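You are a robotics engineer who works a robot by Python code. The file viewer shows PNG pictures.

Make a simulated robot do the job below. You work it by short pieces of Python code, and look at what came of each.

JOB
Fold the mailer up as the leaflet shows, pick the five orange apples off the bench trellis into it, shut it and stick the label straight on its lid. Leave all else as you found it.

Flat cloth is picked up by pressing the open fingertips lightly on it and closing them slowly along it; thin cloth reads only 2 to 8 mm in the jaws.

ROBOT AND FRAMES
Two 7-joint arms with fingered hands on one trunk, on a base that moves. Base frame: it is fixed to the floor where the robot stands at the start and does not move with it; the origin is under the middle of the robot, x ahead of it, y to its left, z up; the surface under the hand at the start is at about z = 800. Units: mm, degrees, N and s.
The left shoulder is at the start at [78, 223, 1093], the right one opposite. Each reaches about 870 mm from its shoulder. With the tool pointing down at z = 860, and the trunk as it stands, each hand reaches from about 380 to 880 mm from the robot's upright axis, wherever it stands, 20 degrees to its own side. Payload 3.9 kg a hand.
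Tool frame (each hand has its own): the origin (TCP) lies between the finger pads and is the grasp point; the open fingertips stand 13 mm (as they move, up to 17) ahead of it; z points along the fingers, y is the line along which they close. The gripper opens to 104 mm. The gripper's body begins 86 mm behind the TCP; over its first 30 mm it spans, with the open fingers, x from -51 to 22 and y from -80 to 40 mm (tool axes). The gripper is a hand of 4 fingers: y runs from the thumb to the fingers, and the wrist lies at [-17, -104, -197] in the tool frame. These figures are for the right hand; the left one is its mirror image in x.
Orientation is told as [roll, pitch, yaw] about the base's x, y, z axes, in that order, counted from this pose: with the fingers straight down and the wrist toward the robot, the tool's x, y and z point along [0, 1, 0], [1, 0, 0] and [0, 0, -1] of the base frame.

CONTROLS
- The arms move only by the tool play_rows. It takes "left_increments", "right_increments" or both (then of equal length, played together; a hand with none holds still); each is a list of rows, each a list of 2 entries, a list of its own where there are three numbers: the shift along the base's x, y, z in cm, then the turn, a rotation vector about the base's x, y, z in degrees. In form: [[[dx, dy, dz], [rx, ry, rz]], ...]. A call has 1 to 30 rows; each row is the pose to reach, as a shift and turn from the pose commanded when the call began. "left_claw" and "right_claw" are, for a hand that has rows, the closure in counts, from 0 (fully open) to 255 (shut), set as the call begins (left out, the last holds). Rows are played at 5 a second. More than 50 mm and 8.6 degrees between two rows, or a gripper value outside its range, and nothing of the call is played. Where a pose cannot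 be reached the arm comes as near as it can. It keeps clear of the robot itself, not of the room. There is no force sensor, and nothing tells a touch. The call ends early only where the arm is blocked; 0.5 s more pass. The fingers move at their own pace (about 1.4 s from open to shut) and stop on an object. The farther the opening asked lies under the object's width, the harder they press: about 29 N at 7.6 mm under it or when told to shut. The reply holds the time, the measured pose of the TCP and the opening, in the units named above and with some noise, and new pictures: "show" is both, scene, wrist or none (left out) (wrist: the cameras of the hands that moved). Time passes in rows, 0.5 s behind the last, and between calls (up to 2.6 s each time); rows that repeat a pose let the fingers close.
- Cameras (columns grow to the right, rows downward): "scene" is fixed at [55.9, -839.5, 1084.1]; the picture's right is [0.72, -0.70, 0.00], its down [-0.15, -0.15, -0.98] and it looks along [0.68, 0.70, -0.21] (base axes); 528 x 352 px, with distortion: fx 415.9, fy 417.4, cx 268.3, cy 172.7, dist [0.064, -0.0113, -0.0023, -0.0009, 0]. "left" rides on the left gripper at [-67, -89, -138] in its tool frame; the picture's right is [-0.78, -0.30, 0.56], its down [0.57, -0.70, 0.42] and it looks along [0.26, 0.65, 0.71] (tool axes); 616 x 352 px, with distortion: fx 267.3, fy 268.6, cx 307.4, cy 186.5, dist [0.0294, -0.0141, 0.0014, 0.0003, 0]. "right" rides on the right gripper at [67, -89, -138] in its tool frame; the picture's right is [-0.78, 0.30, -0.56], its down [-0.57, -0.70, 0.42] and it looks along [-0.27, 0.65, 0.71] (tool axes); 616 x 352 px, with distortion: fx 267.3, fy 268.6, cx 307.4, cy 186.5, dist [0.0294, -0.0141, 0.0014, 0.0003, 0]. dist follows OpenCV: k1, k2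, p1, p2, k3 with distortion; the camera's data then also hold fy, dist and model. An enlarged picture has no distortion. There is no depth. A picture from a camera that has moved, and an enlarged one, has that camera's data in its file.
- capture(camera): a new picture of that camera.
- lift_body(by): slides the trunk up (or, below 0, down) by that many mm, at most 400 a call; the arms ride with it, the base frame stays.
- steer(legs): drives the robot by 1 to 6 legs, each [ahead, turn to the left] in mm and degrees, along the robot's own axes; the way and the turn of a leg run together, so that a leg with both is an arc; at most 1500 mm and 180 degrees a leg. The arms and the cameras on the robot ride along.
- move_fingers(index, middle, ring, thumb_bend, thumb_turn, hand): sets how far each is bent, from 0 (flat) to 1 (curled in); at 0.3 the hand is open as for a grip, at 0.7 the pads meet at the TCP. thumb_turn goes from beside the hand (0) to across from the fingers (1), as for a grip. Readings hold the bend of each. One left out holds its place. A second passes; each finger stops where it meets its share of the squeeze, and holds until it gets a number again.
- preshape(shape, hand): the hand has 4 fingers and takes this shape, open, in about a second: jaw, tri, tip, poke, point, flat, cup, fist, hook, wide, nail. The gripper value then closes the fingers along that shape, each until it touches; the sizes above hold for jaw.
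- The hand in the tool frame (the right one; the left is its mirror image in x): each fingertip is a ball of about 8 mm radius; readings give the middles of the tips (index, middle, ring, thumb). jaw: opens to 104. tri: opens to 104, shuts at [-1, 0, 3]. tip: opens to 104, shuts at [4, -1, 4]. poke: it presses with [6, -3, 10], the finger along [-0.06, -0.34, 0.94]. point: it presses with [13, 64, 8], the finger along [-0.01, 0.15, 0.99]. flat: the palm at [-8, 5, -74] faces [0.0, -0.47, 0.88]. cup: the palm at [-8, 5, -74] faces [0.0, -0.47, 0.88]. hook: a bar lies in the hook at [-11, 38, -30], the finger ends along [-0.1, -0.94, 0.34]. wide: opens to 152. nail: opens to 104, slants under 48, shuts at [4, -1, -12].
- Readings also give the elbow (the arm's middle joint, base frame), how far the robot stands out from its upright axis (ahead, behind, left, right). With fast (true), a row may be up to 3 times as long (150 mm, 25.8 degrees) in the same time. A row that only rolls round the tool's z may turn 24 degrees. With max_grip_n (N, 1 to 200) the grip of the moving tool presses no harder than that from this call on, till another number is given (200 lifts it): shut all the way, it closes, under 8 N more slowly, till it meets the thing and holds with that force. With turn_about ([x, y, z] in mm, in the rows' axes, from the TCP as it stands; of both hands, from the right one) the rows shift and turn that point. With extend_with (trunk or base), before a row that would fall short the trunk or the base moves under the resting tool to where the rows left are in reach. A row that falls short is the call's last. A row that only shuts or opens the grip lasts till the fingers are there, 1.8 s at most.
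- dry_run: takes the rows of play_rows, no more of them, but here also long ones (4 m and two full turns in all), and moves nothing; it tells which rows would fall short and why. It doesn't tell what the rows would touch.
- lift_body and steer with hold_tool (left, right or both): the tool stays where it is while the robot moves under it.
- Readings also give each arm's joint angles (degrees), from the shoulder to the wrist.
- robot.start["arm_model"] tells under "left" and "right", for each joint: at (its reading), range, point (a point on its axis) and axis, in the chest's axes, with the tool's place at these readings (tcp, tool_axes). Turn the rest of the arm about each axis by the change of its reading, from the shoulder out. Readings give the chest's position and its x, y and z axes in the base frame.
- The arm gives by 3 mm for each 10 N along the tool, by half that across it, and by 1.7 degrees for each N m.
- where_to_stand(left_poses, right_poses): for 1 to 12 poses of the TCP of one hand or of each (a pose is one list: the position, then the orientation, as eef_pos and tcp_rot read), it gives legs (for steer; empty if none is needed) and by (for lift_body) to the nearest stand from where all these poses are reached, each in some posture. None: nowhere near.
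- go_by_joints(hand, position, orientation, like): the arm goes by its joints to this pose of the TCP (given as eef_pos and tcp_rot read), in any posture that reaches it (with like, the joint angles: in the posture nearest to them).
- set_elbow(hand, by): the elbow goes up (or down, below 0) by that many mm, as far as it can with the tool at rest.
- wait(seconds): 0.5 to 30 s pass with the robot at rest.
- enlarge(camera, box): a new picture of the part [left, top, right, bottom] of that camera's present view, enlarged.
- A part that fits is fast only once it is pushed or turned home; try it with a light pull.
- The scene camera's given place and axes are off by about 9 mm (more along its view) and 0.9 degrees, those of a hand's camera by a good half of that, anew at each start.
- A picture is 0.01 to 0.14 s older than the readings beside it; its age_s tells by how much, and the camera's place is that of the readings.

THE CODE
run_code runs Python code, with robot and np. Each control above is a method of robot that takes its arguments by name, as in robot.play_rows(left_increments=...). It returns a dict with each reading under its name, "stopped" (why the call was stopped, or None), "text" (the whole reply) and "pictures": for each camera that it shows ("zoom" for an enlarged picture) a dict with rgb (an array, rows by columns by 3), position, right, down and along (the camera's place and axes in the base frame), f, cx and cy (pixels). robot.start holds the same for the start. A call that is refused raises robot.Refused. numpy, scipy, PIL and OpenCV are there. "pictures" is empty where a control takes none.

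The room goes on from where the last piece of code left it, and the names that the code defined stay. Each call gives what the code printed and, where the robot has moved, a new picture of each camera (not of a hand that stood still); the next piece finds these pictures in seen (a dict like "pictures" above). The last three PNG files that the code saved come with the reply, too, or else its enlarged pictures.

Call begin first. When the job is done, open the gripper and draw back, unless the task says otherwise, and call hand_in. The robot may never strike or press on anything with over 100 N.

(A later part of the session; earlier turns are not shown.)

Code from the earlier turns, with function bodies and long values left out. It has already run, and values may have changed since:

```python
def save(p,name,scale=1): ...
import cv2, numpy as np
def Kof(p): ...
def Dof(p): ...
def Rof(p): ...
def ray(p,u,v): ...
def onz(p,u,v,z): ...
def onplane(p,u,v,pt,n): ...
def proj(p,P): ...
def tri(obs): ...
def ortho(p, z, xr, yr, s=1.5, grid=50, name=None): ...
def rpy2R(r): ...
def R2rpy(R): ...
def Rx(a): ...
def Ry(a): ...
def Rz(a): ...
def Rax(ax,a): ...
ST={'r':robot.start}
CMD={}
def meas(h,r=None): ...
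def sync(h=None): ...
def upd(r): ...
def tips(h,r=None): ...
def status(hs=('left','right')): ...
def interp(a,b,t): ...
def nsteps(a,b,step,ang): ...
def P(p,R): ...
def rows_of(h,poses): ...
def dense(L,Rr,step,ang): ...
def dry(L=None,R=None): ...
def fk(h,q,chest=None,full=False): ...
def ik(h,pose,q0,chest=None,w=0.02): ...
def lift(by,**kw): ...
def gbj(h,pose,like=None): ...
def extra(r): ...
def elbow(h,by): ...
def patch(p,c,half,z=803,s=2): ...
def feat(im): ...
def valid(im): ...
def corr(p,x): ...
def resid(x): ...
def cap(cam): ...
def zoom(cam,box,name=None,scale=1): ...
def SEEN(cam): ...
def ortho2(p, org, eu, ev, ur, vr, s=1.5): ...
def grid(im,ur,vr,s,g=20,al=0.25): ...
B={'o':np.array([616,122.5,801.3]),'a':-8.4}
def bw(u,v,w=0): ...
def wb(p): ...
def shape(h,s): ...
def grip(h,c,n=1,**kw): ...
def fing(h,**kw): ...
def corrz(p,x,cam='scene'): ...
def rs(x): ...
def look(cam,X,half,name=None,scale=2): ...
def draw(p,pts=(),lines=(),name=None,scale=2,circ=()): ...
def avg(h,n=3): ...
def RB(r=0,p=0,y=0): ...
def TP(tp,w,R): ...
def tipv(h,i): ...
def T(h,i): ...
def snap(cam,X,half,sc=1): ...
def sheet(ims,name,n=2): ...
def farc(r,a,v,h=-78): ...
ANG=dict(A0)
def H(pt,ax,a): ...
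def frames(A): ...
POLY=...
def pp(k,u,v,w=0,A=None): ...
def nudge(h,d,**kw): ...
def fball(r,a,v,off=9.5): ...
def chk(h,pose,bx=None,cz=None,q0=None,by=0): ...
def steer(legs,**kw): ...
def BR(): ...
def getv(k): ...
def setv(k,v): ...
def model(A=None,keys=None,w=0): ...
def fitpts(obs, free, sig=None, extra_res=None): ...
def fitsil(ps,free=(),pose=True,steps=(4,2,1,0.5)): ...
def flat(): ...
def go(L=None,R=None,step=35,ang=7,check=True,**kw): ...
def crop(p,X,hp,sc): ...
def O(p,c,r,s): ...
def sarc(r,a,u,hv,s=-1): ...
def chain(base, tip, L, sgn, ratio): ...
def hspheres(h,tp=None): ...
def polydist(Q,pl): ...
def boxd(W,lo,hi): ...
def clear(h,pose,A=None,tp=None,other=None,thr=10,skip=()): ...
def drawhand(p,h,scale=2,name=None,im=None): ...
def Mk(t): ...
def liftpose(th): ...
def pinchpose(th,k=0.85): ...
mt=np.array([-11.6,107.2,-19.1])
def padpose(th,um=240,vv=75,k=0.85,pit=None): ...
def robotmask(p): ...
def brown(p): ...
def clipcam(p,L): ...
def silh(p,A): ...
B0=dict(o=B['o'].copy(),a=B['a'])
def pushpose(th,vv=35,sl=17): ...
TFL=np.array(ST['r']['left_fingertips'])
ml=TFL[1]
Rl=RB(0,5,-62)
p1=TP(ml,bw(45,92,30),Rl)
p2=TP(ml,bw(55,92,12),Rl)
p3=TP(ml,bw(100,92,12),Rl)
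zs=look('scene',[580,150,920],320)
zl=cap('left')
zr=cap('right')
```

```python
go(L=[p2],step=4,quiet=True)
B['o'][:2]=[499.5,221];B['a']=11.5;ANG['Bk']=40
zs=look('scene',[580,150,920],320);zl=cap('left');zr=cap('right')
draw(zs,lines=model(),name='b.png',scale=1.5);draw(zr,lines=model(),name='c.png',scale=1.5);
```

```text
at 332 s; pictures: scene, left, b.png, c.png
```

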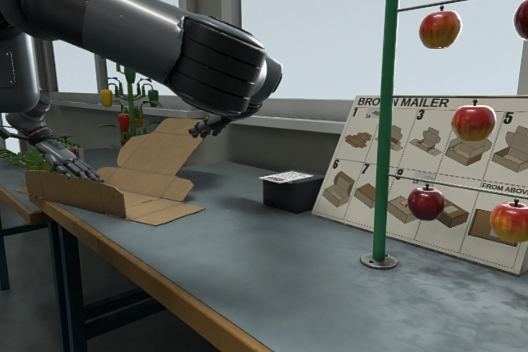

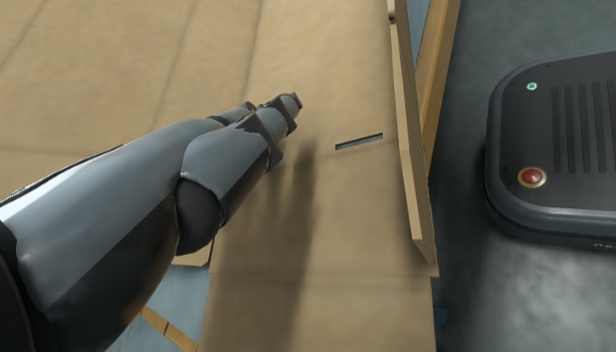

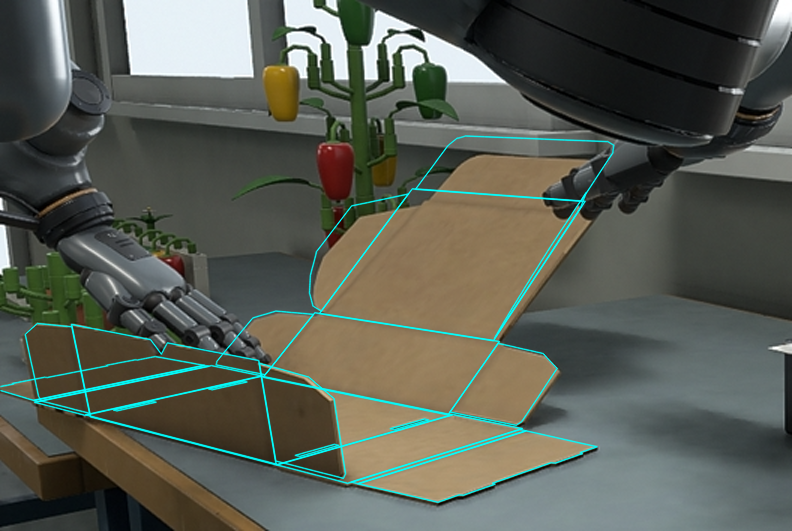

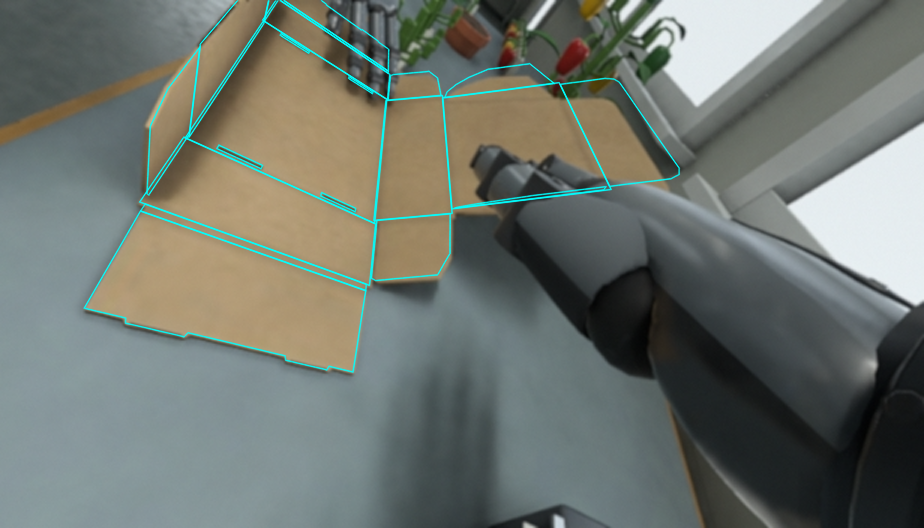

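```python
nudge('left',[-20,0,40],quiet=True)
steer([[0,12]],hold_tool='both')
zs=look('scene',[580,150,920],320);zl=cap('left');zr=cap('right');fitsil([zs,zl,zr],['Bk','Lid','F','EFL'])
HL=TP(ml,bw(-12,85,0),RB(0,-8,-90));print(chk('left',HL),clear('left',HL))
def pushpose(th,vv=35,sl=17):
    A=dict(ANG);A['Bk']=th;A['Lid']=6 if th>=90 else np.interp(th,[36,70,90],[0,14,6])
    b=max(th,90);A2=dict(A);A2['Bk']=b
    X=pp('Bk',81+76,vv,-3-8.5,A2)
    if th<90: X[0]=np.interp(th,[36,55,70,90],[245,165,125,X[0]])
    ga=np.interp(th,[36,90,120],[-18,-16,-8]);sl=np.interp(th,[36,90],[4,sl])
    return TP(mt,bw(*X),BR()@Ry(180-b)@Rz(ga)@rpy2R([0,-39+sl,90])),A
for th in [36,45,55,70,90,110,137]:
    ps,A=pushpose(th);print(th,chk('right',ps),clear('right',ps,A,other=HL,thr=15,skip=('Bk',)))
```

```text
{}
left pos [436.  394.4 843.2] rot [ -0.3   4.7 -49.9] err [0. 0. 0.] [0. 0. 0.] gap 96.0 flat q [ 17 108 -53 133 109 -24 -47]
right pos [640.1 -97.9 934. ] rot [  0.1 -10.   82.7] err [0. 0. 0.] [0. 0. 0.] gap 95.8 flat q [  9  81 -20 128 104 -47 -39]
t 335.3 chest [151.0, 0.1, 1214.2] base [151.2, 1.8, 12.8] stopped None
{'x': 499.0, 'y': 221.0, 'a': 11.5, 'Bk': 32.5, 'Lid': 6.6, 'F': 85.8, 'EFL': -1.5}
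q [ 11.  85. -45. 104. 130. -53. -99.] e 0 0 elbow [ 160.  521. 1173.] wrist [429. 530. 948.] {'floor:indextip': -5, 'floor:middle': 2, 'floor:middletip': -8, 'floor:ring': 8, 'floor:ringtip': -5, 'EFL:thumbtip': 8, 'table:indextip': -3, 'table:middle': 5, 'table:middletip': -6, 'table:ringtip': -3}
36 q [ 58.   6. -29.  34. 108. -82.   1.] e 0 0 elbow [ 523. -116. 1080.] wrist [808.  51. 956.] {'Lid:palm': -16, 'Lid:index': -9, 'Lid:indextip': -1, 'Lid:middle': 3, 'Lid:thumb': 12, 'Lid:thumbtip': 14, 'Tk:palm': 10, 'DR:palm': -16, 'DR:wring': -15, 'DR:wrist': 5}
45 q [ 50.  14. -37.  53. 114. -78.   7.] e 0 0 elbow [ 515. -164. 1050.] wrist [781.  46. 954.] {'Lid:palm': -16, 'Lid:wring': 15, 'Lid:index': 1, 'Lid:indextip': 8, 'Lid:thumb': -4, 'Lid:thumbtip': -2, 'DR:palm': -16, 'DR:wring': 0, 'DR:cam': 10, 'DR:thumb': 6}
55 q [ 45.  19. -42.  66. 117. -75.  11.] e 0 0 elbow [ 505. -198. 1035.] wrist [751.  41. 952.] {'Lid:palm': -13, 'Lid:index': 6, 'Lid:indextip': 5, 'Lid:middle': 14, 'Lid:thumb': -10, 'Lid:thumbtip': -7, 'DR:palm': -11, 'DR:wring': 8, 'DR:cam': 13, 'DR:thumb': 1}
70 q [ 42.  22. -44.  73. 119. -75.  12.] e 0 0 elbow [ 498. -216. 1028.] wrist [728.  39. 949.] {'Lid:palm': 9, 'Lid:index': 14, 'Lid:indextip': 4, 'Lid:middle': 8, 'Lid:middletip': 6, 'Lid:thumb': -6, 'Lid:thumbtip': 2, 'DR:palm': 10, 'DR:thumb': 3}
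90 q [ 41.  23. -45.  75. 120. -78.  11.] e 0 0 elbow [ 495. -221. 1025.] wrist [715.  42. 943.] {'Lid:indextip': 4, 'Lid:middle': 5, 'Lid:middletip': -1, 'Lid:thumb': 10, 'Lid:thumbtip': 14}
110 q [ 35.  29. -48.  90. 113. -67.  -2.] e 0 0 elbow [ 477. -259. 1014.] wrist [671.  27. 945.] {'Lid:indextip': 4, 'Lid:middle': 4, 'Lid:middletip': -1, 'Lid:thumb': 9, 'Lid:thumbtip': 13, 'DR:thumb': 13}
137 q [ 28.  34. -53. 104.  96. -54. -15.] e 0 0 elbow [ 448. -295. 1002.] wrist [610.  13. 943.] {'Lid:indextip': 4, 'Lid:middle': 4, 'Lid:middletip': -1, 'Lid:thumb': 9, 'Lid:thumbtip': 13, 'DR:thumb': 12}
at 335 s; pictures: scene, left, 612_zoom.png
```

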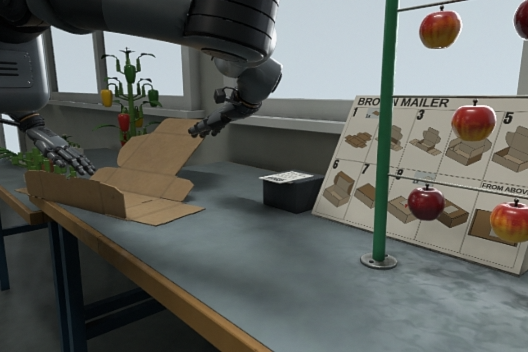

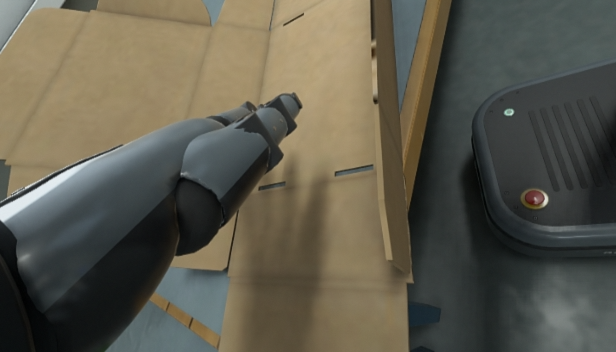

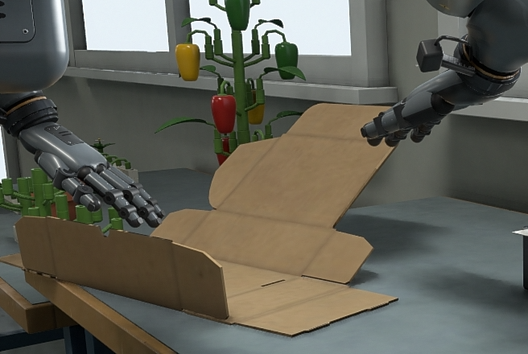

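```python
ANG['EFL']=0;ANG['Bk']=35;ANG['Lid']=2
def pushpose(th,vv=35,sl=17):
    A=dict(ANG);A['Bk']=th;A['Lid']=6 if th>=90 else np.interp(th,[35,70,90],[2,14,6])
    b=max(th,90);A2=dict(A);A2['Bk']=b
    X=pp('Bk',81+np.interp(th,[35,70,90],[62,70,76]),vv,-3-8.5,A2)
    if th<90: X[0]=np.interp(th,[35,45,55,70,90],[245,195,160,125,X[0]])
    ga=np.interp(th,[35,70,90,120],[-5,-8,-10,-8]);sl=np.interp(th,[35,90],[6,sl])
    ro=180-b-np.interp(th,[35,55,70],[0,0,0])
    return TP(mt,bw(*X),BR()@Ry(ro)@Rz(ga)@rpy2R([0,-39+sl,90])),A
for th in [35,45,55,70,90]:
    ps,A=pushpose(th);print(th,chk('right',ps),clear('right',ps,A,other=HL,thr=15,skip=('Bk',)))
ps,A=pushpose(35)
APP=[(ps[0]+BR()@np.array(d,float),ps[1]) for d in ([-70,-260,150],[-30,-225,70],[0,-150,15],[0,-75,3],[0,0,0])]
for p_ in APP: print(chk('right',p_),clear('right',p_,thr=20))
```

```text
35 q [ 57.  -1.  -0.  21.  90. -91. -14.] e 23 4 elbow [ 514.  -95. 1078.] wrist [792.  28. 899.] {'Lid:palm': 4, 'Lid:index': 14, 'Lid:indextip': 13, 'Lid:thumb': -11, 'Lid:thumbtip': -8, 'DR:palm': 4, 'DR:thumb': -4}
45 q [ 54.   1. -16.  25. 104. -92. -14.] e 0 0 elbow [ 508. -103. 1064.] wrist [779.  36. 887.] {'Lid:palm': 4, 'Lid:indextip': 10, 'Lid:thumb': -11, 'Lid:thumbtip': -8, 'DR:palm': 4, 'DR:thumb': -5}
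55 q [ 44.  11. -34.  50. 118. -84.  -4.] e 0 0 elbow [ 493. -163. 1024.] wrist [754.  33. 893.] {'Lid:palm': 6, 'Lid:index': 15, 'Lid:indextip': 6, 'Lid:thumb': -10, 'Lid:thumbtip': -7, 'DR:palm': 6, 'DR:thumb': -5}
70 q [ 40.  16. -39.  62. 121. -82.  -0.] e 0 0 elbow [ 487. -192. 1015.] wrist [733.  33. 902.] {'Lid:palm': 15, 'Lid:indextip': 4, 'Lid:middle': 10, 'Lid:middletip': 7, 'Lid:thumb': -2, 'Lid:thumbtip': 4, 'DR:thumb': 1}
90 q [ 39.  20. -43.  70. 122. -81.   4.] e 0 0 elbow [ 486. -211. 1014.] wrist [716.  36. 917.] {'Lid:indextip': 4, 'Lid:middle': 4, 'Lid:middletip': -1, 'Lid:thumb': 9, 'Lid:thumbtip': 13, 'DR:thumb': 13}
q [ 35.  50. -26.  76. 144. -95.   6.] e 0 0 elbow [ 481. -357. 1081.] wrist [ 803. -226. 1031.] {}
q [  42.   33.  -24.   51.  129. -102.   -4.] e 0 0 elbow [ 511. -270. 1058.] wrist [ 835. -184.  951.] {'label:wrist': 20}
q [  55.   11.    4.   21.   91. -106.  -16.] e 11 2 elbow [ 533. -157. 1080.] wrist [ 836. -109.  905.] {'Lid:indextip': 6, 'DR:index': 20, 'DR:indextip': 5, 'DR:thumbtip': 15, 'printer:wrist': -32, 'label:wrist': -20}
q [ 56.   5.   2.  21.  90. -98. -15.] e 16 2 elbow [ 524. -126. 1076.] wrist [815. -40. 897.] {'Lid:index': 14, 'Lid:indextip': 10, 'Lid:thumb': -7, 'Lid:thumbtip': -7, 'DR:index': 14, 'DR:thumb': -10, 'DR:thumbtip': -4}
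q [ 57.  -1.  -0.  21.  90. -91. -14.] e 23 4 elbow [ 514.  -95. 1078.] wrist [792.  28. 899.] {'Lid:palm': 4, 'Lid:index': 14, 'Lid:indextip': 13, 'Lid:thumb': -11, 'Lid:thumbtip': -8, 'DR:palm': 4, 'DR:cam': 17, 'DR:thumb': -4}
at 335 s; pictures: none, as the robot has not moved
```

```python
def padpose(th,um=228,vv=55,romax=105):
    pit=np.interp(th,[35,50,65],[-24,-30,-33])
    A=dict(ANG);m=min(th-38,20+0.2*th) if th>38 else 0;A['Bk']=th;A['Lid']=2+0.38*m-4*np.cos(np.radians(th))+3
    X=bw(*pp('Lid',um,-vv,-3-14-(115-vv)*max(0,np.tan(np.radians(39+pit)))*0.8,A))
    ro=min(0.9*(th+A['Lid']),romax)
    return TP(mt,X,BR()@Ry(-ro)@rpy2R([0,pit,90])),A
pb=TP(mt,bw(185,-215,135),BR()@Ry(-22)@rpy2R([0,-12,75]))
pb2=TP(mt,bw(200,-165,88),BR()@Ry(-28)@rpy2R([0,-16,78]))
pa=TP(mt,bw(208,-110,66),BR()@Ry(-32)@rpy2R([0,-21,85]))
HL=TP(ml,bw(-12,70,0),RB(0,-8,-90))
for ps in (pb,pb2,pa): print(chk('right',ps),clear('right',ps,thr=15))
q=ST['r']['right_joint angles']
for th in [35,50,70,90,110,125,137]:
    ps,A=padpose(th);q=ik('right',ps,q)[0];print(th,round(A['Lid']),wb(ps[0]+ps[1]@mt),chk('right',ps,q0=q),clear('right',ps,A,other=HL,thr=6),'\n    L',clear('left',HL,A,skip=('floor','table','EFL'),thr=3))
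print(dry(R=[pb,pb2,pa]+[padpose(t)[0] for t in range(35,138,6)])[:400])
```

```text
q [ 15.  64. -31. 116.  89. -35. -58.] e 0 0 elbow [ 402. -428. 1087.] wrist [ 670. -205. 1035.] {}
q [ 19.  51. -36. 104.  90. -32. -75.] e 0 0 elbow [ 418. -382. 1039.] wrist [ 685. -163.  966.] {}
q [ 25.  38. -36.  90.  96. -38. -94.] e 0 0 elbow [ 442. -322. 1011.] wrist [ 715. -113.  934.] {'Lid:index': 11, 'Lid:indextip': 6, 'Lid:middle': 14, 'Lid:middletip': 9, 'Lid:ringtip': 12, 'EBR:thumb': 12, 'EBR:thumbtip': 4, 'DR:index': 4, 'DR:indextip': 6, 'DR:middle': 12, 'DR:middletip': 9, 'DR:ring': 11, 'DR:ringtip': 12, 'label:wrist': 7}
35 2 [217.2 -55.   61.8] q [  32.   29.  -38.   79.   97.  -43. -100.] e 0 0 elbow [ 468. -269. 1009.] wrist [739. -57. 930.] {'Lid:index': -8, 'Lid:middle': 4, 'Lid:ring': -3, 'DR:index': -3, 'DR:middle': 4, 'DR:ring': 1} 
    L {}
50 7 [188.1 -55.  103.5] q [  25.   29.  -31.   88.  101.  -42. -120.] e 0 0 elbow [ 440. -284.  992.] wrist [715. -69. 939.] {'Lid:index': -8, 'Lid:indextip': 4, 'Lid:ring': -1, 'DR:index': -5, 'DR:middle': 6, 'DR:ring': 1} 
    L {}
70 16 [133.2 -55.  139.1] q [  14.   29.  -25.  103.  102.  -40. -145.] e 0 0 elbow [ 391. -303.  970.] wrist [664. -81. 953.] {'Lid:index': -9, 'Lid:indextip': 1, 'Lid:ring': 0, 'DR:index': -6, 'DR:ring': 2} 
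    L {}
90 19 [ 77.4 -55.  148.4] q [   2.   27.  -21.  114.  104.  -40. -170.] e 0 0 elbow [ 330. -311.  952.] wrist [607. -93. 950.] {'Lid:index': -10, 'Lid:indextip': 0, 'Lid:ring': 2, 'Lid:thumbtip': 5, 'DR:index': -6, 'DR:ring': 3, 'DR:thumbtip': 5} 
    L {}
110 22 [ 23.  -55.  136.6] q [ -12.   16.  -18.  124.   90.  -50. -171.] e 9 3 elbow [ 249. -279.  934.] wrist [ 553. -101.  953.] {'Lid:index': -10, 'Lid:indextip': -7, 'Lid:thumbtip': -8, 'DR:index': -6, 'DR:thumbtip': -7} 
    L {}
125 24 [-12.7 -55.  115.2] q [ -16.   22.  -22.  128.   90.  -43. -171.] e 15 5 elbow [ 231. -310.  946.] wrist [ 517. -105.  945.] {'Lid:index': -7, 'Lid:indextip': -8, 'Lid:thumbtip': 3, 'DR:index': -7, 'DR:thumb': -1, 'DR:thumbtip': -6} 
    L {}
137 26 [-36.  -55.   91.6] q [ -17.   29.  -27.  130.   90.  -36. -171.] e 21 7 elbow [ 231. -338.  959.] wrist [ 493. -104.  935.] {'Lid:index': -5, 'Lid:indextip': -8, 'DR:index': -8, 'DR:thumb': -7, 'DR:thumbtip': -7, 'IR:cam': -6, 'table:cam': -9} 
    L {'EBL:palm': 2, 'DL:palm': -8, 'DL:ring': 2}
right hand would fall short: row 15, 16, 17, 18, 19, 20, 21 (row 15: joint 7 at its end (1 is at the shoulder); short by 8.0 mm and 2.0 degrees; another posture of the arm reaches the last pose; with extend_with the robot looks for a place from which the rows are in reach)
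right fingertips at the last pose, as now bent (base frame): [[485.0, 148.0, 867.0], [474.0, 159.0, 893.0], [470.0, 147.0, 920
at 335 s; pictures: scene
```

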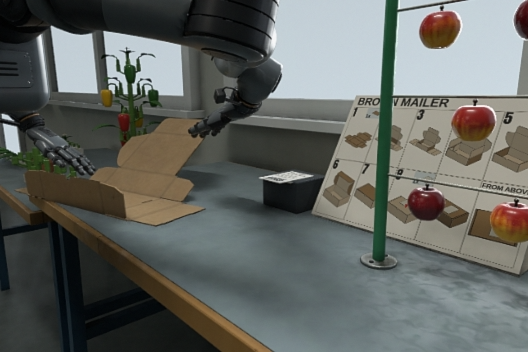

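```python
go(L=[TP(ml,bw(-12,70,35),RB(0,-8,-90))],quiet=True)
HL=TP(ml,bw(-12,70,-1),RB(0,-8,-90))
go(L=[HL],step=6);print(wb(tips('left')))
pa=TP(mt,bw(205,-110,70),BR()@Ry(-32)@rpy2R([0,-19,84]))
print(clear('right',pa,thr=15,skip=('Lid','DR')))
go(R=[pb,pb2,pa],step=15,ang=5,quiet=True)
go(R=[padpose(t,romax=85)[0] for t in (42,50,60,70,80)],step=10,ang=4);print(T('right',1),ST['r']['right_fingertips'])
ANG.update(padpose(80)[1])
zs=look('scene',[560,180,920],320);zl=cap('left');zr=cap('right');fitsil([zs,zl,zr],['Bk','Lid'])
draw(zs,lines=model(),name='b.png',scale=1.5);draw(zl,lines=model(),name='a.png',scale=1.5);
```

```text
left pos [445.4 383.3 770.5] rot [  0.4  -9.  -78.6] err [ 3.5 -1.   4.1] [-0.9 -0.6 -0. ] gap 0.0 flat q [  15   85  -49  106  132  -50 -100]
t 338.4 chest [150.5, -0.0, 1214.3] base [151.2, 1.8, 12.7] stopped None
[[-37.9  78.1   9.6]
 [ -9.2  66.    7.2]
 [ 18.8  77.    7.9]
 [-61.7 122.1  23.2]]
{'EBR:thumb': 10, 'EBR:thumbtip': 2}
right pos [699.9 123.8 932.4] rot [-85.8  -2.8 134.5] err [-0.7 -1.   2.4] [0.1 0.1 0.1] gap 0.0 flat q [   9   31  -25  110  103  -37 -152]
t 347.8 chest [148.6, -1.2, 1214.1] base [151.2, 1.8, 12.7] stopped None
[104.2 -56.3 148.8] [[16.5, 93.1, -20.4], [-11.3, 106.9, -19.3], [-39.4, 97.4, -24.3], [41.2, 56.4, -47.1]]
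{'x': 497.0, 'y': 216.5, 'a': 10.9, 'Bk': 80.0, 'Lid': 11.2}
at 348 s; pictures: scene, right, left, b.png, a.png
```

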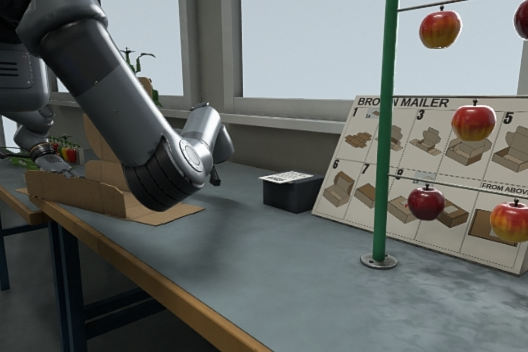

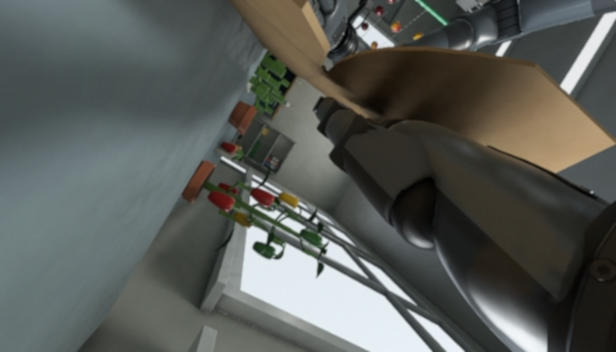

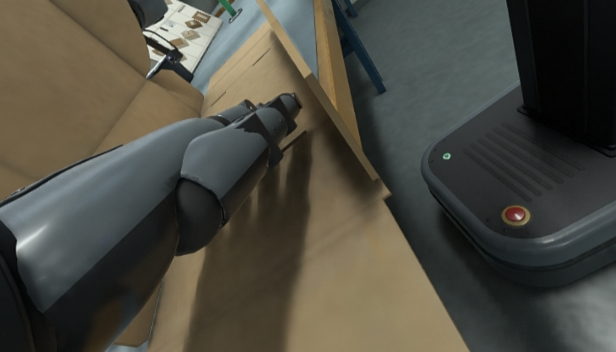

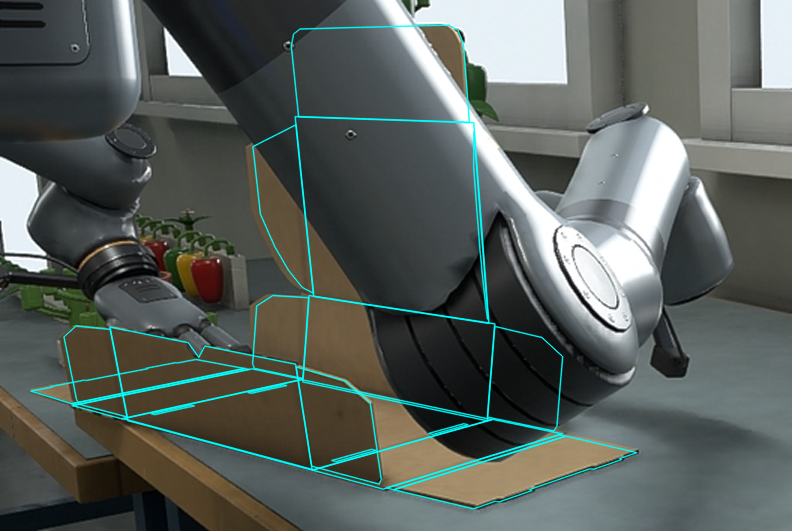

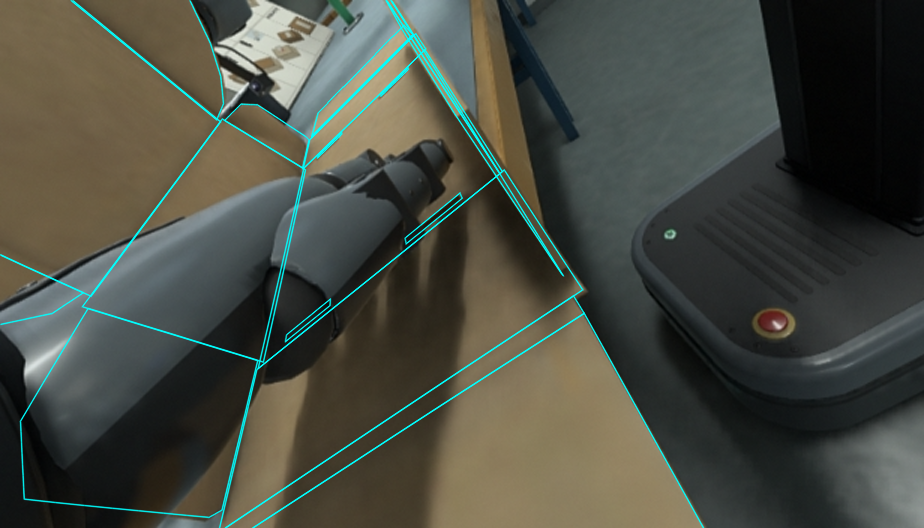

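```python
def tp2(u,w,ro,pit=-30,vv=55): return TP(mt,bw(u,-vv,w),BR()@Ry(-ro)@rpy2R([0,pit,90]))
W2=[tp2(80,150,85,-32),tp2(55,148,82),tp2(32,143,78)]
def touch_angle(ps,h='right',f=0.14):
    for th in np.arange(150,40,-1.):
        A=dict(ANG);A['Bk']=th;A['Lid']=f*th
        C,r,nm=hspheres(h);Q=(C@ps[1].T+ps[0]-B['o'])@BR();F=frames(A)
        if min((polydist((Q-F[k][:3,3])@F[k][:3,:3],POLY[k])-r).min() for k in ('Lid','Bk'))<-2: return th+1,A
for ps in [CMD['right']]+W2:
    th,A=touch_angle(ps);print(th,chk('right',ps),clear('right',ps,A,thr=8,other=CMD['left']))
go(R=W2,step=8,ang=4);print(T('right',1),ST['r']['right_fingertips'])
ANG.update(touch_angle(meas('right'))[1])
zs=look('scene',[520,180,920],320);zl=cap('left');zr=cap('right');fitsil([zs,zl,zr],['Bk','Lid'])
draw(zs,lines=model(),name='b.png',scale=1.5);draw(zr,lines=model(),name='a.png',scale=1.5);
```

```text
84.0 q [  10.   31.  -25.  109.  103.  -37. -153.] e 0 0 elbow [ 370. -318.  967.] wrist [636. -87. 956.] {'Lid:index': -2, 'Lid:ring': 5, 'DR:index': 2}
96.0 q [   4.   34.  -26.  117.  100.  -33. -150.] e 0 0 elbow [ 344. -340.  969.] wrist [601. -98. 960.] {'Lid:index': -4, 'Lid:indextip': 7, 'Lid:thumbtip': 1, 'DR:index': -1, 'DR:thumbtip': 2}
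110.0 q [  -1.   36.  -28.  123.   93.  -29. -142.] e 0 0 elbow [ 320. -355.  971.] wrist [ 567. -103.  961.] {'Lid:index': 3, 'Lid:thumbtip': -3, 'DR:index': 5, 'DR:thumbtip': -1}
122.0 q [  -5.   37.  -29.  126.   88.  -29. -136.] e 0 0 elbow [ 301. -361.  972.] wrist [ 545. -107.  960.] {'Lid:thumbtip': -3, 'DR:thumbtip': -2}
right pos [619.   98.9 920. ] rot [-79.6  -6.  130.2] err [-0.6 -0.4  1.4] [ 0.  -0.  -0.2] gap 0.0 flat q [  -3   40  -31  127   90  -25 -135]
t 350.7 chest [148.5, -1.3, 1214.1] base [151.2, 1.8, 12.7] stopped None
[ 32.6 -56.1 143.7] [[16.5, 93.9, -20.9], [-11.1, 105.7, -18.6], [-39.4, 97.4, -24.3], [40.1, 55.9, -47.8]]
{'x': 497.5, 'y': 217.5, 'a': 10.8, 'Bk': 122.2, 'Lid': 10.0}
at 351 s; pictures: scene, right, b.png, a.png
```

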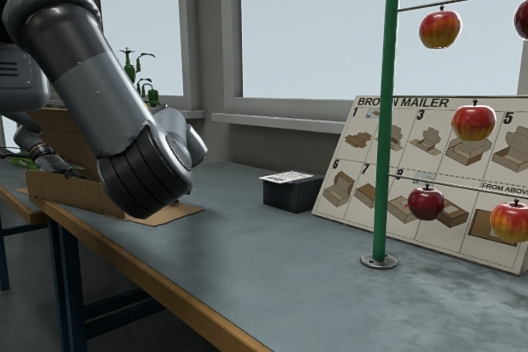

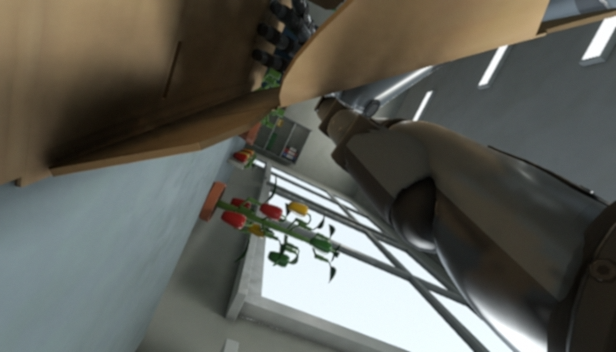

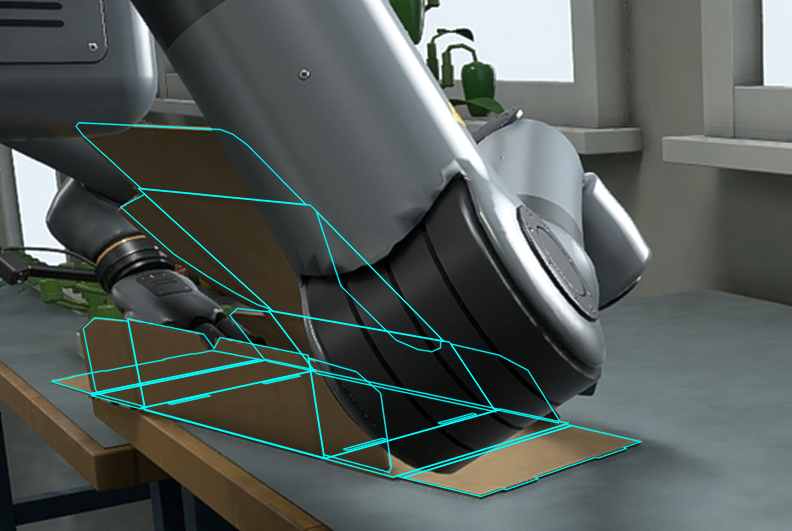

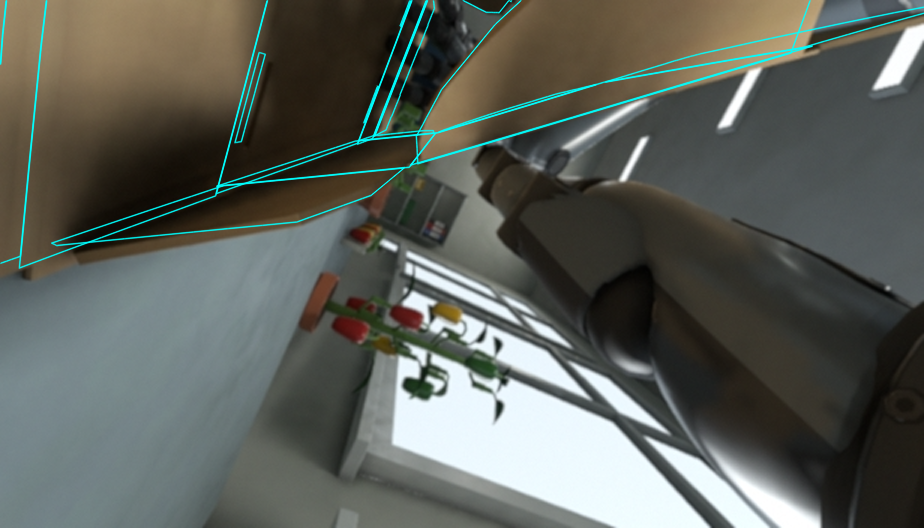

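```python
W3=[tp2(22,137,76),tp2(14,130,74),tp2(8,125,72)]
for ps in [meas('right')]+W3:
    th,A=touch_angle(ps,f=0.1);print(th,chk('right',ps),clear('right',ps,A,thr=8,other=CMD['left']),clear('left',meas('left'),A,skip=('floor','table','EFL'),thr=8))
```

```text
123.0 q [  -3.   40.  -31.  127.   90.  -25. -136.] e 0 0 elbow [ 313. -373.  982.] wrist [ 544. -107.  961.] {'Lid:thumbtip': -3, 'DR:thumbtip': -3} {}
129.0 q [  -4.   40.  -32.  127.   89.  -25. -134.] e 0 0 elbow [ 307. -375.  983.] wrist [ 536. -108.  955.] {'Lid:thumbtip': -4, 'DR:thumbtip': -3} {'EBL:palm': 7, 'DL:palm': 6}
135.0 q [  -5.   41.  -33.  128.   88.  -25. -133.] e 0 0 elbow [ 301. -377.  983.] wrist [ 528. -109.  950.] {'Lid:thumbtip': -3, 'DR:thumbtip': -2} {'Bk:ring': 8, 'EBL:palm': 3, 'EBL:ring': 5, 'DL:palm': 1, 'DL:ring': 6}
139.0 q [  -6.   41.  -33.  128.   87.  -25. -131.] e 0 0 elbow [ 298. -379.  984.] wrist [ 523. -110.  946.] {'Lid:thumbtip': -2, 'DR:thumbtip': -2} {'Bk:ring': 3, 'Lid:ring': 3, 'EBL:palm': 1, 'EBL:ring': 1, 'DL:palm': -5, 'DL:ring': 0}
at 351 s; pictures: none, as the robot has not moved
```

```python
go(R=W3,step=5,ang=3);print(T('right',1),ST['r']['right_fingertips'])
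ANG.update(Bk=136,Lid=12)
zs=look('scene',[520,180,900],320);zl=cap('left');zr=cap('right');fitsil([zs,zl,zr],['Bk','Lid'],pose=False)
draw(zr,lines=model(),name='a.png',scale=1.5)
go(R=[tp2(30,140,76),tp2(70,148,80),tp2(125,150,75)],step=15,ang=5,quiet=True)
go(R=[TP(mt,bw(140,-150,160),BR()@Ry(-45)@rpy2R([0,-20,85])),TP(mt,bw(110,-240,190),RB(0,-10,70))],step=20,quiet=True)
ANG.update(Bk=88,Lid=2)
zs=look('scene',[520,180,950],330);zl=cap('left');zr=cap('right');fitsil([zs,zl,zr],['Bk','Lid','F','DR','Tk'])
draw(zs,lines=model(),name='b.png',scale=1.5);draw(zr,lines=model(),name='c.png',scale=1.5);
```

```text
right pos [594.2  94.2 895.8] rot [-74.2  -9.2 129.1] err [ 1.  -0.7  2. ] [ 0.2  0.3 -0.4] gap 0.0 flat q [  -6   42  -33  129   87  -24 -130]
t 353.0 chest [148.7, -1.4, 1214.1] base [151.3, 1.8, 12.7] stopped None
[ 10.6 -56.6 126.7] [[16.7, 94.0, -21.9], [-11.1, 105.7, -18.6], [-39.4, 97.4, -24.3], [38.8, 56.3, -47.0]]
{'Bk': 136.0, 'Lid': 15.0}
{'x': 497.0, 'y': 220.5, 'a': 10.5, 'Bk': 97.8, 'Lid': 7.2, 'F': 82.0, 'DR': 37.8, 'Tk': 1.5}
at 359 s; pictures: scene, right, a.png, b.png, c.png
```

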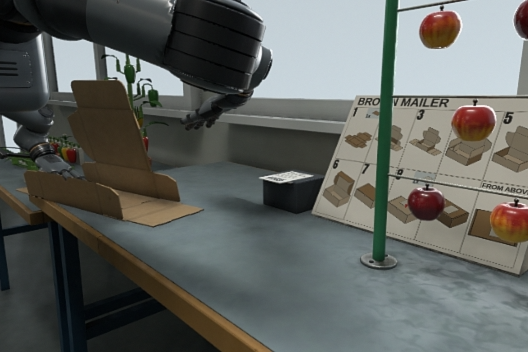

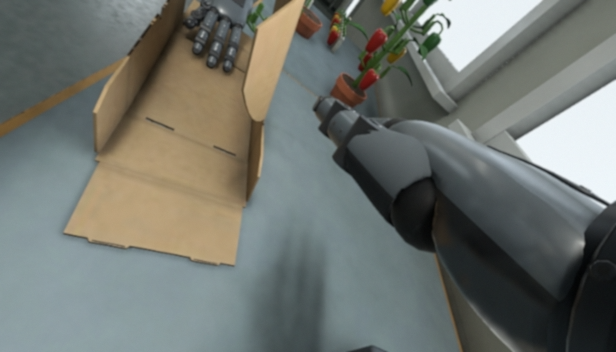

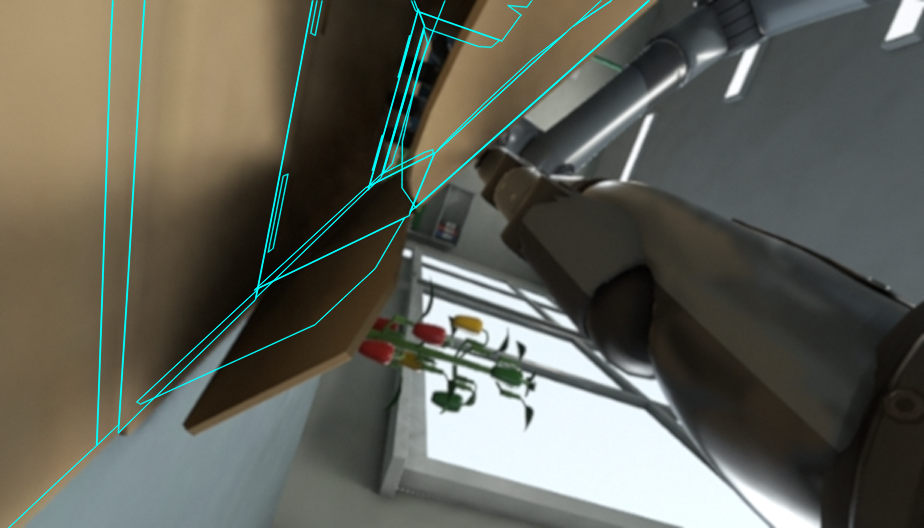

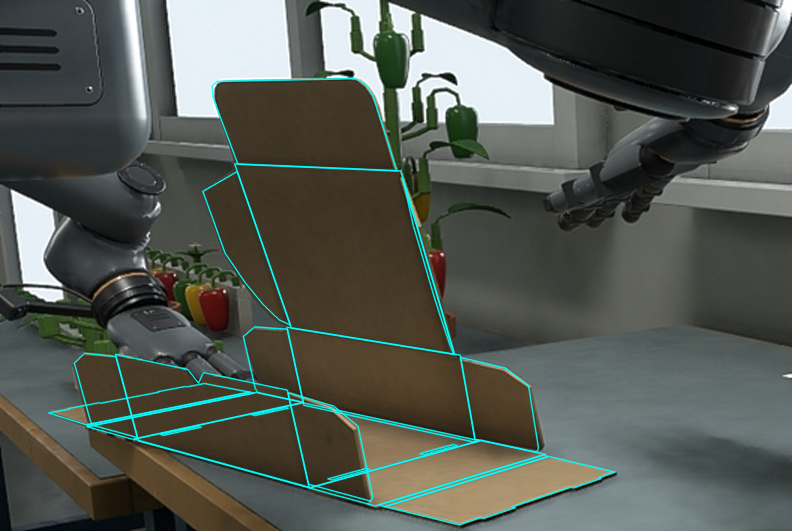

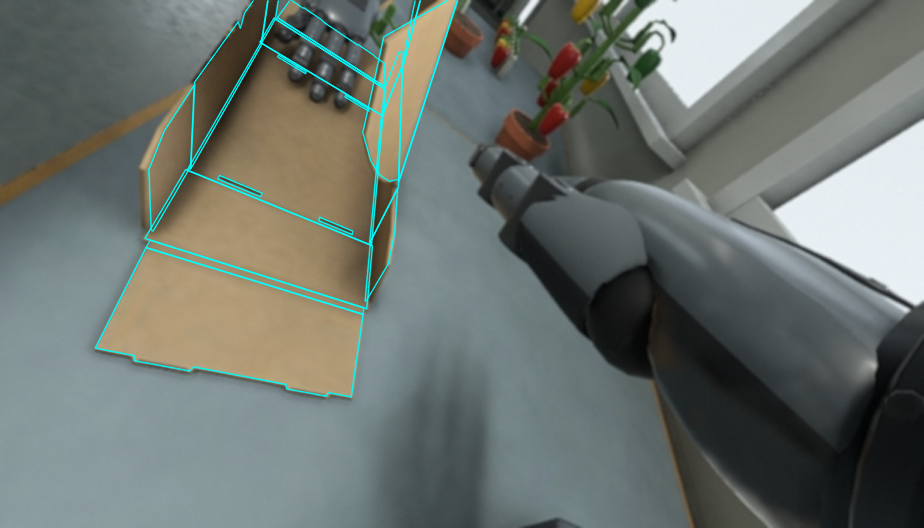

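```python
Rr=RB(0,-20,55)
def easeback(u1):
    W=[TP(mt,bw(-20,-200,262),Rr),TP(mt,bw(-10,-60,262),Rr),TP(mt,bw(u1,-60,262),Rr)]
    return W
W=easeback(72)
for ps in W: print(chk('right',ps),clear('right',ps,thr=12))
go(R=W[:2],quiet=True);go(R=W[2:],step=8,quiet=True)
ANG.update(Bk=90,Lid=0)
zs=look('scene',[520,180,950],330);zl=cap('left');zr=cap('right');fitsil([zs,zl,zr],['Bk','Lid'],pose=False)
go(R=W[1:2],step=12,quiet=True)
ANG.update(Bk=95,Lid=5)
zs=look('scene',[520,180,950],330);zl=cap('left');zr=cap('right');fitsil([zs,zl,zr],['Bk','Lid','F'],pose=False)
draw(zs,lines=model(),name='b.png',scale=1.5);
```

```text
q [-65. 107.  45. 143. 163. -12. -77.] e 67 11 elbow [ 330. -472. 1301.] wrist [ 495. -240. 1099.] {}
q [-33. -22. -60. 143. -16. -87. -34.] e 50 5 elbow [124. -91. 984.] wrist [ 416.  -21. 1157.] {'Tk:ring': 7, 'Tk:ringtip': 2}
q [-16. -22. -37. 143.   3. -94. -34.] e 5 0 elbow [198. -90. 955.] wrist [ 480.  -59. 1158.] {'Tk:palm': 11, 'Tk:index': -10, 'Tk:indextip': 8, 'Tk:middle': 8, 'Tk:thumbtip': 10}
Traceback (most recent call last):
  File "code92", line 8, in <module>
    go(R=W[:2],quiet=True);go(R=W[2:],step=8,quiet=True)
    ~~^^^^^^^^^^^^^^^^^^^^
  File "code42", line 10, in go
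    raise RuntimeError('DRY: '+' | '.join(l[:330] for l in t.split('\n') if 'fall short' in l))
RuntimeError: DRY: right hand would fall short: row 3, 4, 5, 6, 7, 8, 9, 10 (row 3: joint 4, 5 at its end (1 is at the shoulder); short by 32.0 mm and 3.0 degrees; the last pose is in reach with the trunk moved by 100.0 mm; with extend_with the robot looks for a place from which the rows are in reach)
at 359 s; pictures: scene
```

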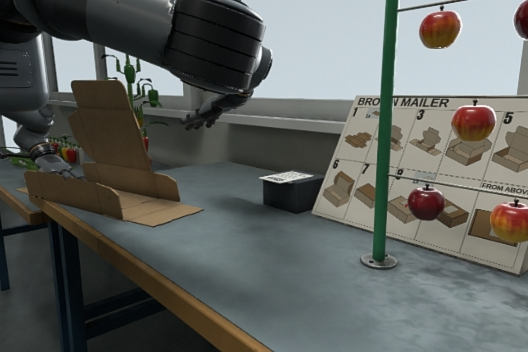

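```python
nudge('left',[0,20,30],quiet=True)
go(L=[TP(ml,bw(10,215,130),RB(0,-3,-80))],quiet=True)
steer([[-125,0]],hold_tool='left')
steer([[0,-12.7]],hold_tool='left')
shape('left','jaw');shape('right','jaw')
zs=look('scene',[520,180,950],330);zl=cap('left');zr=cap('right');fitsil([zs,zl,zr],['Bk','Lid','F'])
draw(zs,lines=model(),name='b.png',scale=1.5);
```

```text
{}
left pos [424.9 528.4 904.5] rot [  0.1  -3.  -69.7] err [0. 0. 0.] [0. 0. 0.] gap 96.0 flat q [ 32  82 -40  76 129 -77 -90]
right pos [ 502.4 -119.9  955.9] rot [-0.1 -9.8 80.6] err [0. 0. 0.] [0. 0. 0.] gap 0.0 flat q [ -1  73  -7 134  95 -54 -31]
t 365.2 chest [32.4, -26.2, 1216.2] base [30.2, -27.6, 12.4] stopped None
{}
left pos [426.7 525.9 904.3] rot [  0.2  -3.1 -69.8] err [0. 0. 0.] [0. 0. 0.] gap 96.0 flat q [   8  102  -36   79  152  -70 -104]
right pos [ 468.7 -223.   956. ] rot [-0.2 -9.8 67.6] err [0. 0. 0.] [0. 0. 0.] gap 0.0 flat q [ -1  73  -7 134  94 -54 -31]
t 368.0 chest [32.0, -26.3, 1216.2] base [30.6, -24.9, -0.7] stopped None
left jaw [[-12.5, 57.5, 1.9], [11.0, 64.2, 4.0], [35.1, 63.2, -1.3], [-8.3, -53.3, 3.3]] [0.3, 0.27, 0.27, 0.12, 0.93] 99.0
right jaw [[13.1, 62.1, 0.5], [-12.0, 62.0, 2.3], [-35.8, 67.7, -2.9], [10.3, -51.1, 3.8]] [0.27, 0.29, 0.25, 0.35, 0.91] 96.5
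{'x': 497.0, 'y': 218.5, 'a': 10.9, 'Bk': 98.5, 'Lid': 6.5, 'F': 82.8}
at 370 s; pictures: scene, right, left, b.png
```

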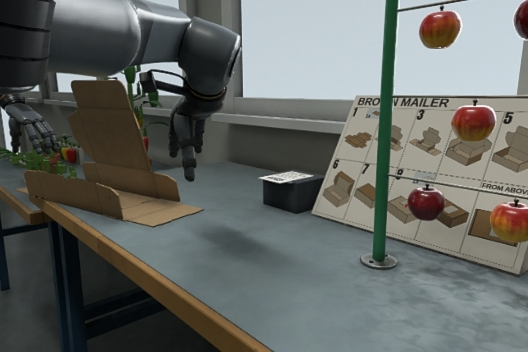

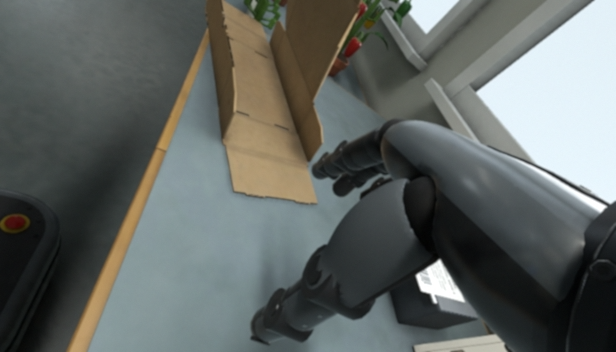

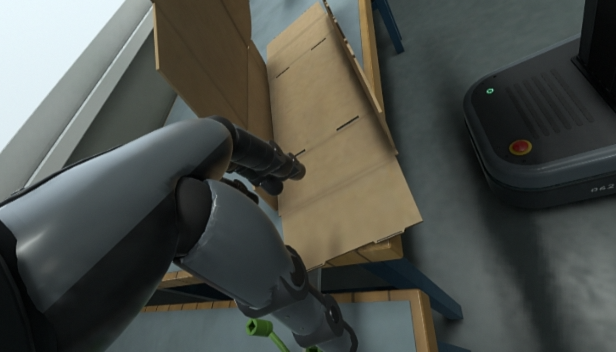

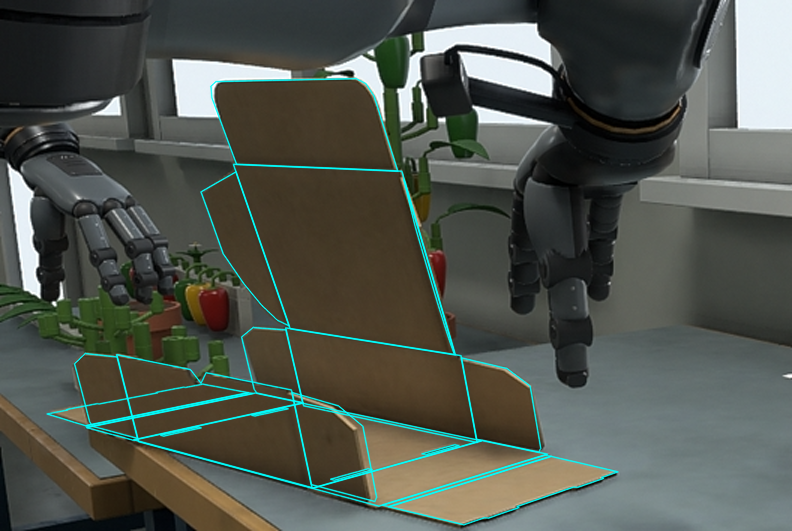

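```python
go(L=[P([450,430,1000],[0,0,-50])],quiet=True)
grip('right',130,2)
Rr=RB(0,6,0)
W=[P([480,-60,960],[0,0,30]),P(bw(-85,-55,115),Rr),P(bw(-85,-55,42),Rr)]
for ps in W: print(chk('right',ps),clear('right',ps,thr=12))
go(R=W[:2],quiet=True);go(R=W[2:],step=20,quiet=True)
grip('right',255,3)
pg,Rg=CMD['right']; rel=(wb(pg),BR().T@Rg);W=[]
for o,a in [((510,170),7),((515,80),2),((515,-15),0)]:
    B['o'][:2]=o;B['a']=a;W.append(P(bw(*rel[0])+[0,0,3],BR()@rel[1]))
go(R=W,step=10,ang=2)
zs=look('scene',[520,0,950],330);zl=cap('left');zr=cap('right');fitsil([zs,zl,zr],['Bk','Lid','F'],steps=(8,4,2,1,0.5))
draw(zs,lines=model(),name='b.png',scale=1.5);
```

```text
right 130 [[9.7, 32.2, 3.9], [-10.6, 34.0, 3.1], [-31.7, 33.6, 0.9], [-0.2, -33.8, 3.4]] [0.5, 0.5, 0.5, 0.5, 1.0] 51.4 {}
q [ 23.  35. -44. 136.  23. -88.  37.] e 0 0 elbow [ 234. -393.  999.] wrist [ 398. -127. 1157.] {}
q [  35.   -3.  -67.  104.    2. -104.   68.] e 0 0 elbow [ 270. -193.  983.] wrist [ 345.  116. 1123.] {}
q [ 25.  -3. -69.  96.  -6. -93.  66.] e 0 0 elbow [ 231. -199.  960.] wrist [ 345.  116. 1050.] {}
right 255 [[7.0, 2.7, 3.5], [-11.5, 3.5, 1.8], [-30.4, 3.1, 1.4], [0.1, -10.1, 2.1]] [0.7, 0.71, 0.71, 0.68, 1.0] 0.0 {}
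right pos [428.8 -70.  846.3] rot [0.1 6.3 0.1] err [-1.2  0.  -0.2] [0.1 0.3 0.1] gap 0.0 jaw q [ 31  45 -74 132  10 -89  87]
t 386.8 chest [30.5, -25.1, 1216.8] base [30.6, -24.9, -0.6] stopped None
{'x': 507.5, 'y': -26.0, 'a': -2.4, 'Bk': 98.5, 'Lid': -0.2, 'F': 89.5}
at 387 s; pictures: scene, right, left, b.png
```

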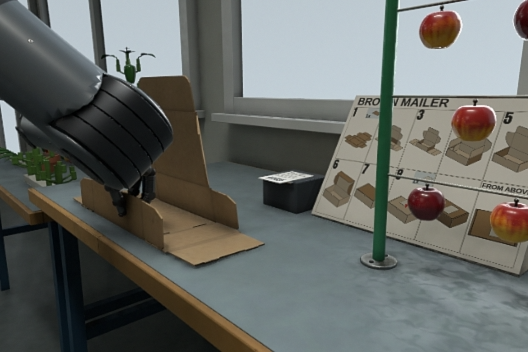

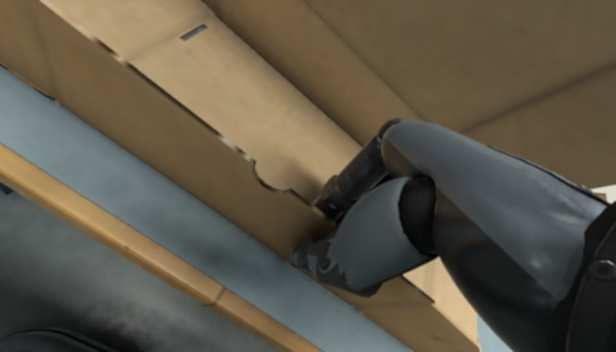

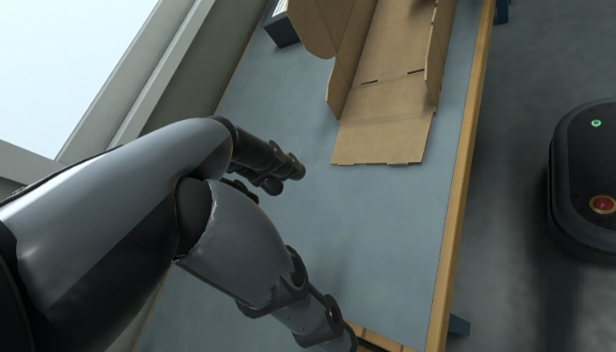

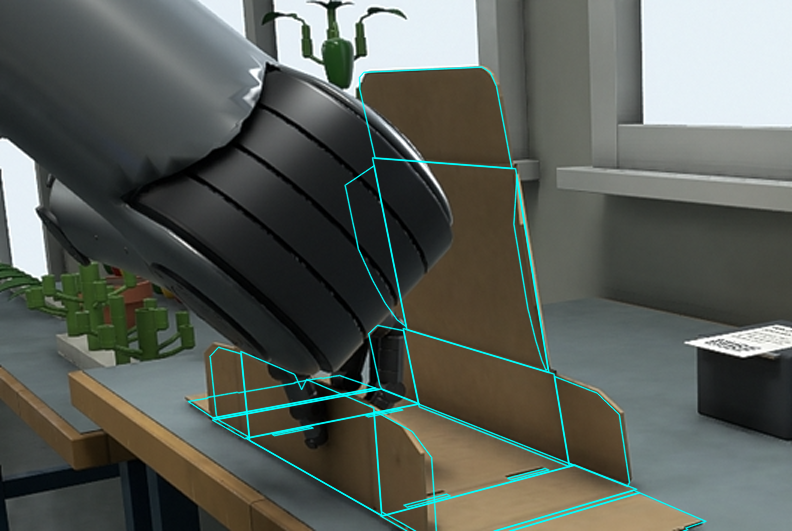

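```python
grip('right',130,2)
nudge('right',[5,0,65],quiet=True)
grip('right',225,2);grip('left',225,2)
Rh=RB(0,0,60)
go(R=[P(bw(-15,-65,110),Rh),P(bw(-15,-65,25),Rh)],quiet=True)
go(R=[P(bw(-15,-65,11),Rh)],step=5)
zs=look('scene',[520,0,950],330);zl=cap('left');zr=cap('right');fitsil([zs,zl,zr],['Bk','Lid','F'])
Rl=RB(0,-60,-30)
W=[P(bw(-20,150,200),Rl),P(bw(20,60,200),Rl),P(bw(72,60,200),Rl)]
for ps in W: print(chk('left',ps),clear('left',ps,thr=12,other=CMD['right']))
draw(zs,lines=model(),name='b.png',scale=1.5);
```

```text
right 130 [[9.7, 33.7, 4.0], [-10.7, 33.4, 3.6], [-31.7, 32.8, -0.4], [-0.8, -34.6, 2.7]] [0.51, 0.51, 0.5, 0.52, 1.0] 50.1 {}
right 225 [[7.7, 13.9, 3.6], [-11.5, 14.3, 3.9], [-30.7, 14.0, -0.1], [-0.3, -14.2, 1.8]] [0.66, 0.66, 0.65, 0.65, 1.0] 13.2 {}
left 225 [[-8.0, 10.3, 2.9], [11.0, 13.1, 3.6], [31.2, 14.9, -0.6], [0.5, -11.5, 3.1]] [0.68, 0.67, 0.65, 0.65, 1.0] 12.3 {}
right pos [487.6 -91.8 816.3] rot [-0.1  0.3 57.8] err [-2.2 -1.5  3.8] [-0.3  0.1  0.2] gap 12.8 jaw q [ 36  59 -69 121  42 -42  18]
t 398.5 chest [29.7, -26.4, 1217.4] base [30.6, -24.9, -0.6] stopped None
{'x': 508.0, 'y': -27.0, 'a': -2.4, 'Bk': 98.5, 'Lid': 2.0, 'F': 84.3}
q [ -28.   52.    1.  138.  153.   -4. -106.] e 0 0 elbow [   8.  418. 1054.] wrist [ 315.  257. 1009.] {}
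q [  1.  59. -30. 138. 134.  23. -88.] e 0 0 elbow [ 132.  436. 1056.] wrist [ 352.  165. 1009.] {'Lid:index': 8, 'Lid:indextip': 10, 'Lid:middle': -2, 'Lid:middletip': 0, 'Lid:ring': -7, 'Lid:ringtip': -8, 'Tk:index': 8, 'Tk:indextip': 11, 'Tk:middle': -2, 'Tk:middletip': 2, 'Tk:ring': -10, 'Tk:ringtip': -4}
q [ 10.  56. -32. 129. 139.  20. -90.] e 0 0 elbow [ 172.  424. 1051.] wrist [ 404.  163. 1009.] {'Lid:index': 11, 'Lid:thumb': -10, 'Lid:thumbtip': -5, 'Tk:palm': -8, 'Tk:index': -7, 'Tk:middle': -3, 'Tk:ring': 6}
at 398 s; pictures: scene, right, left, b.png
```

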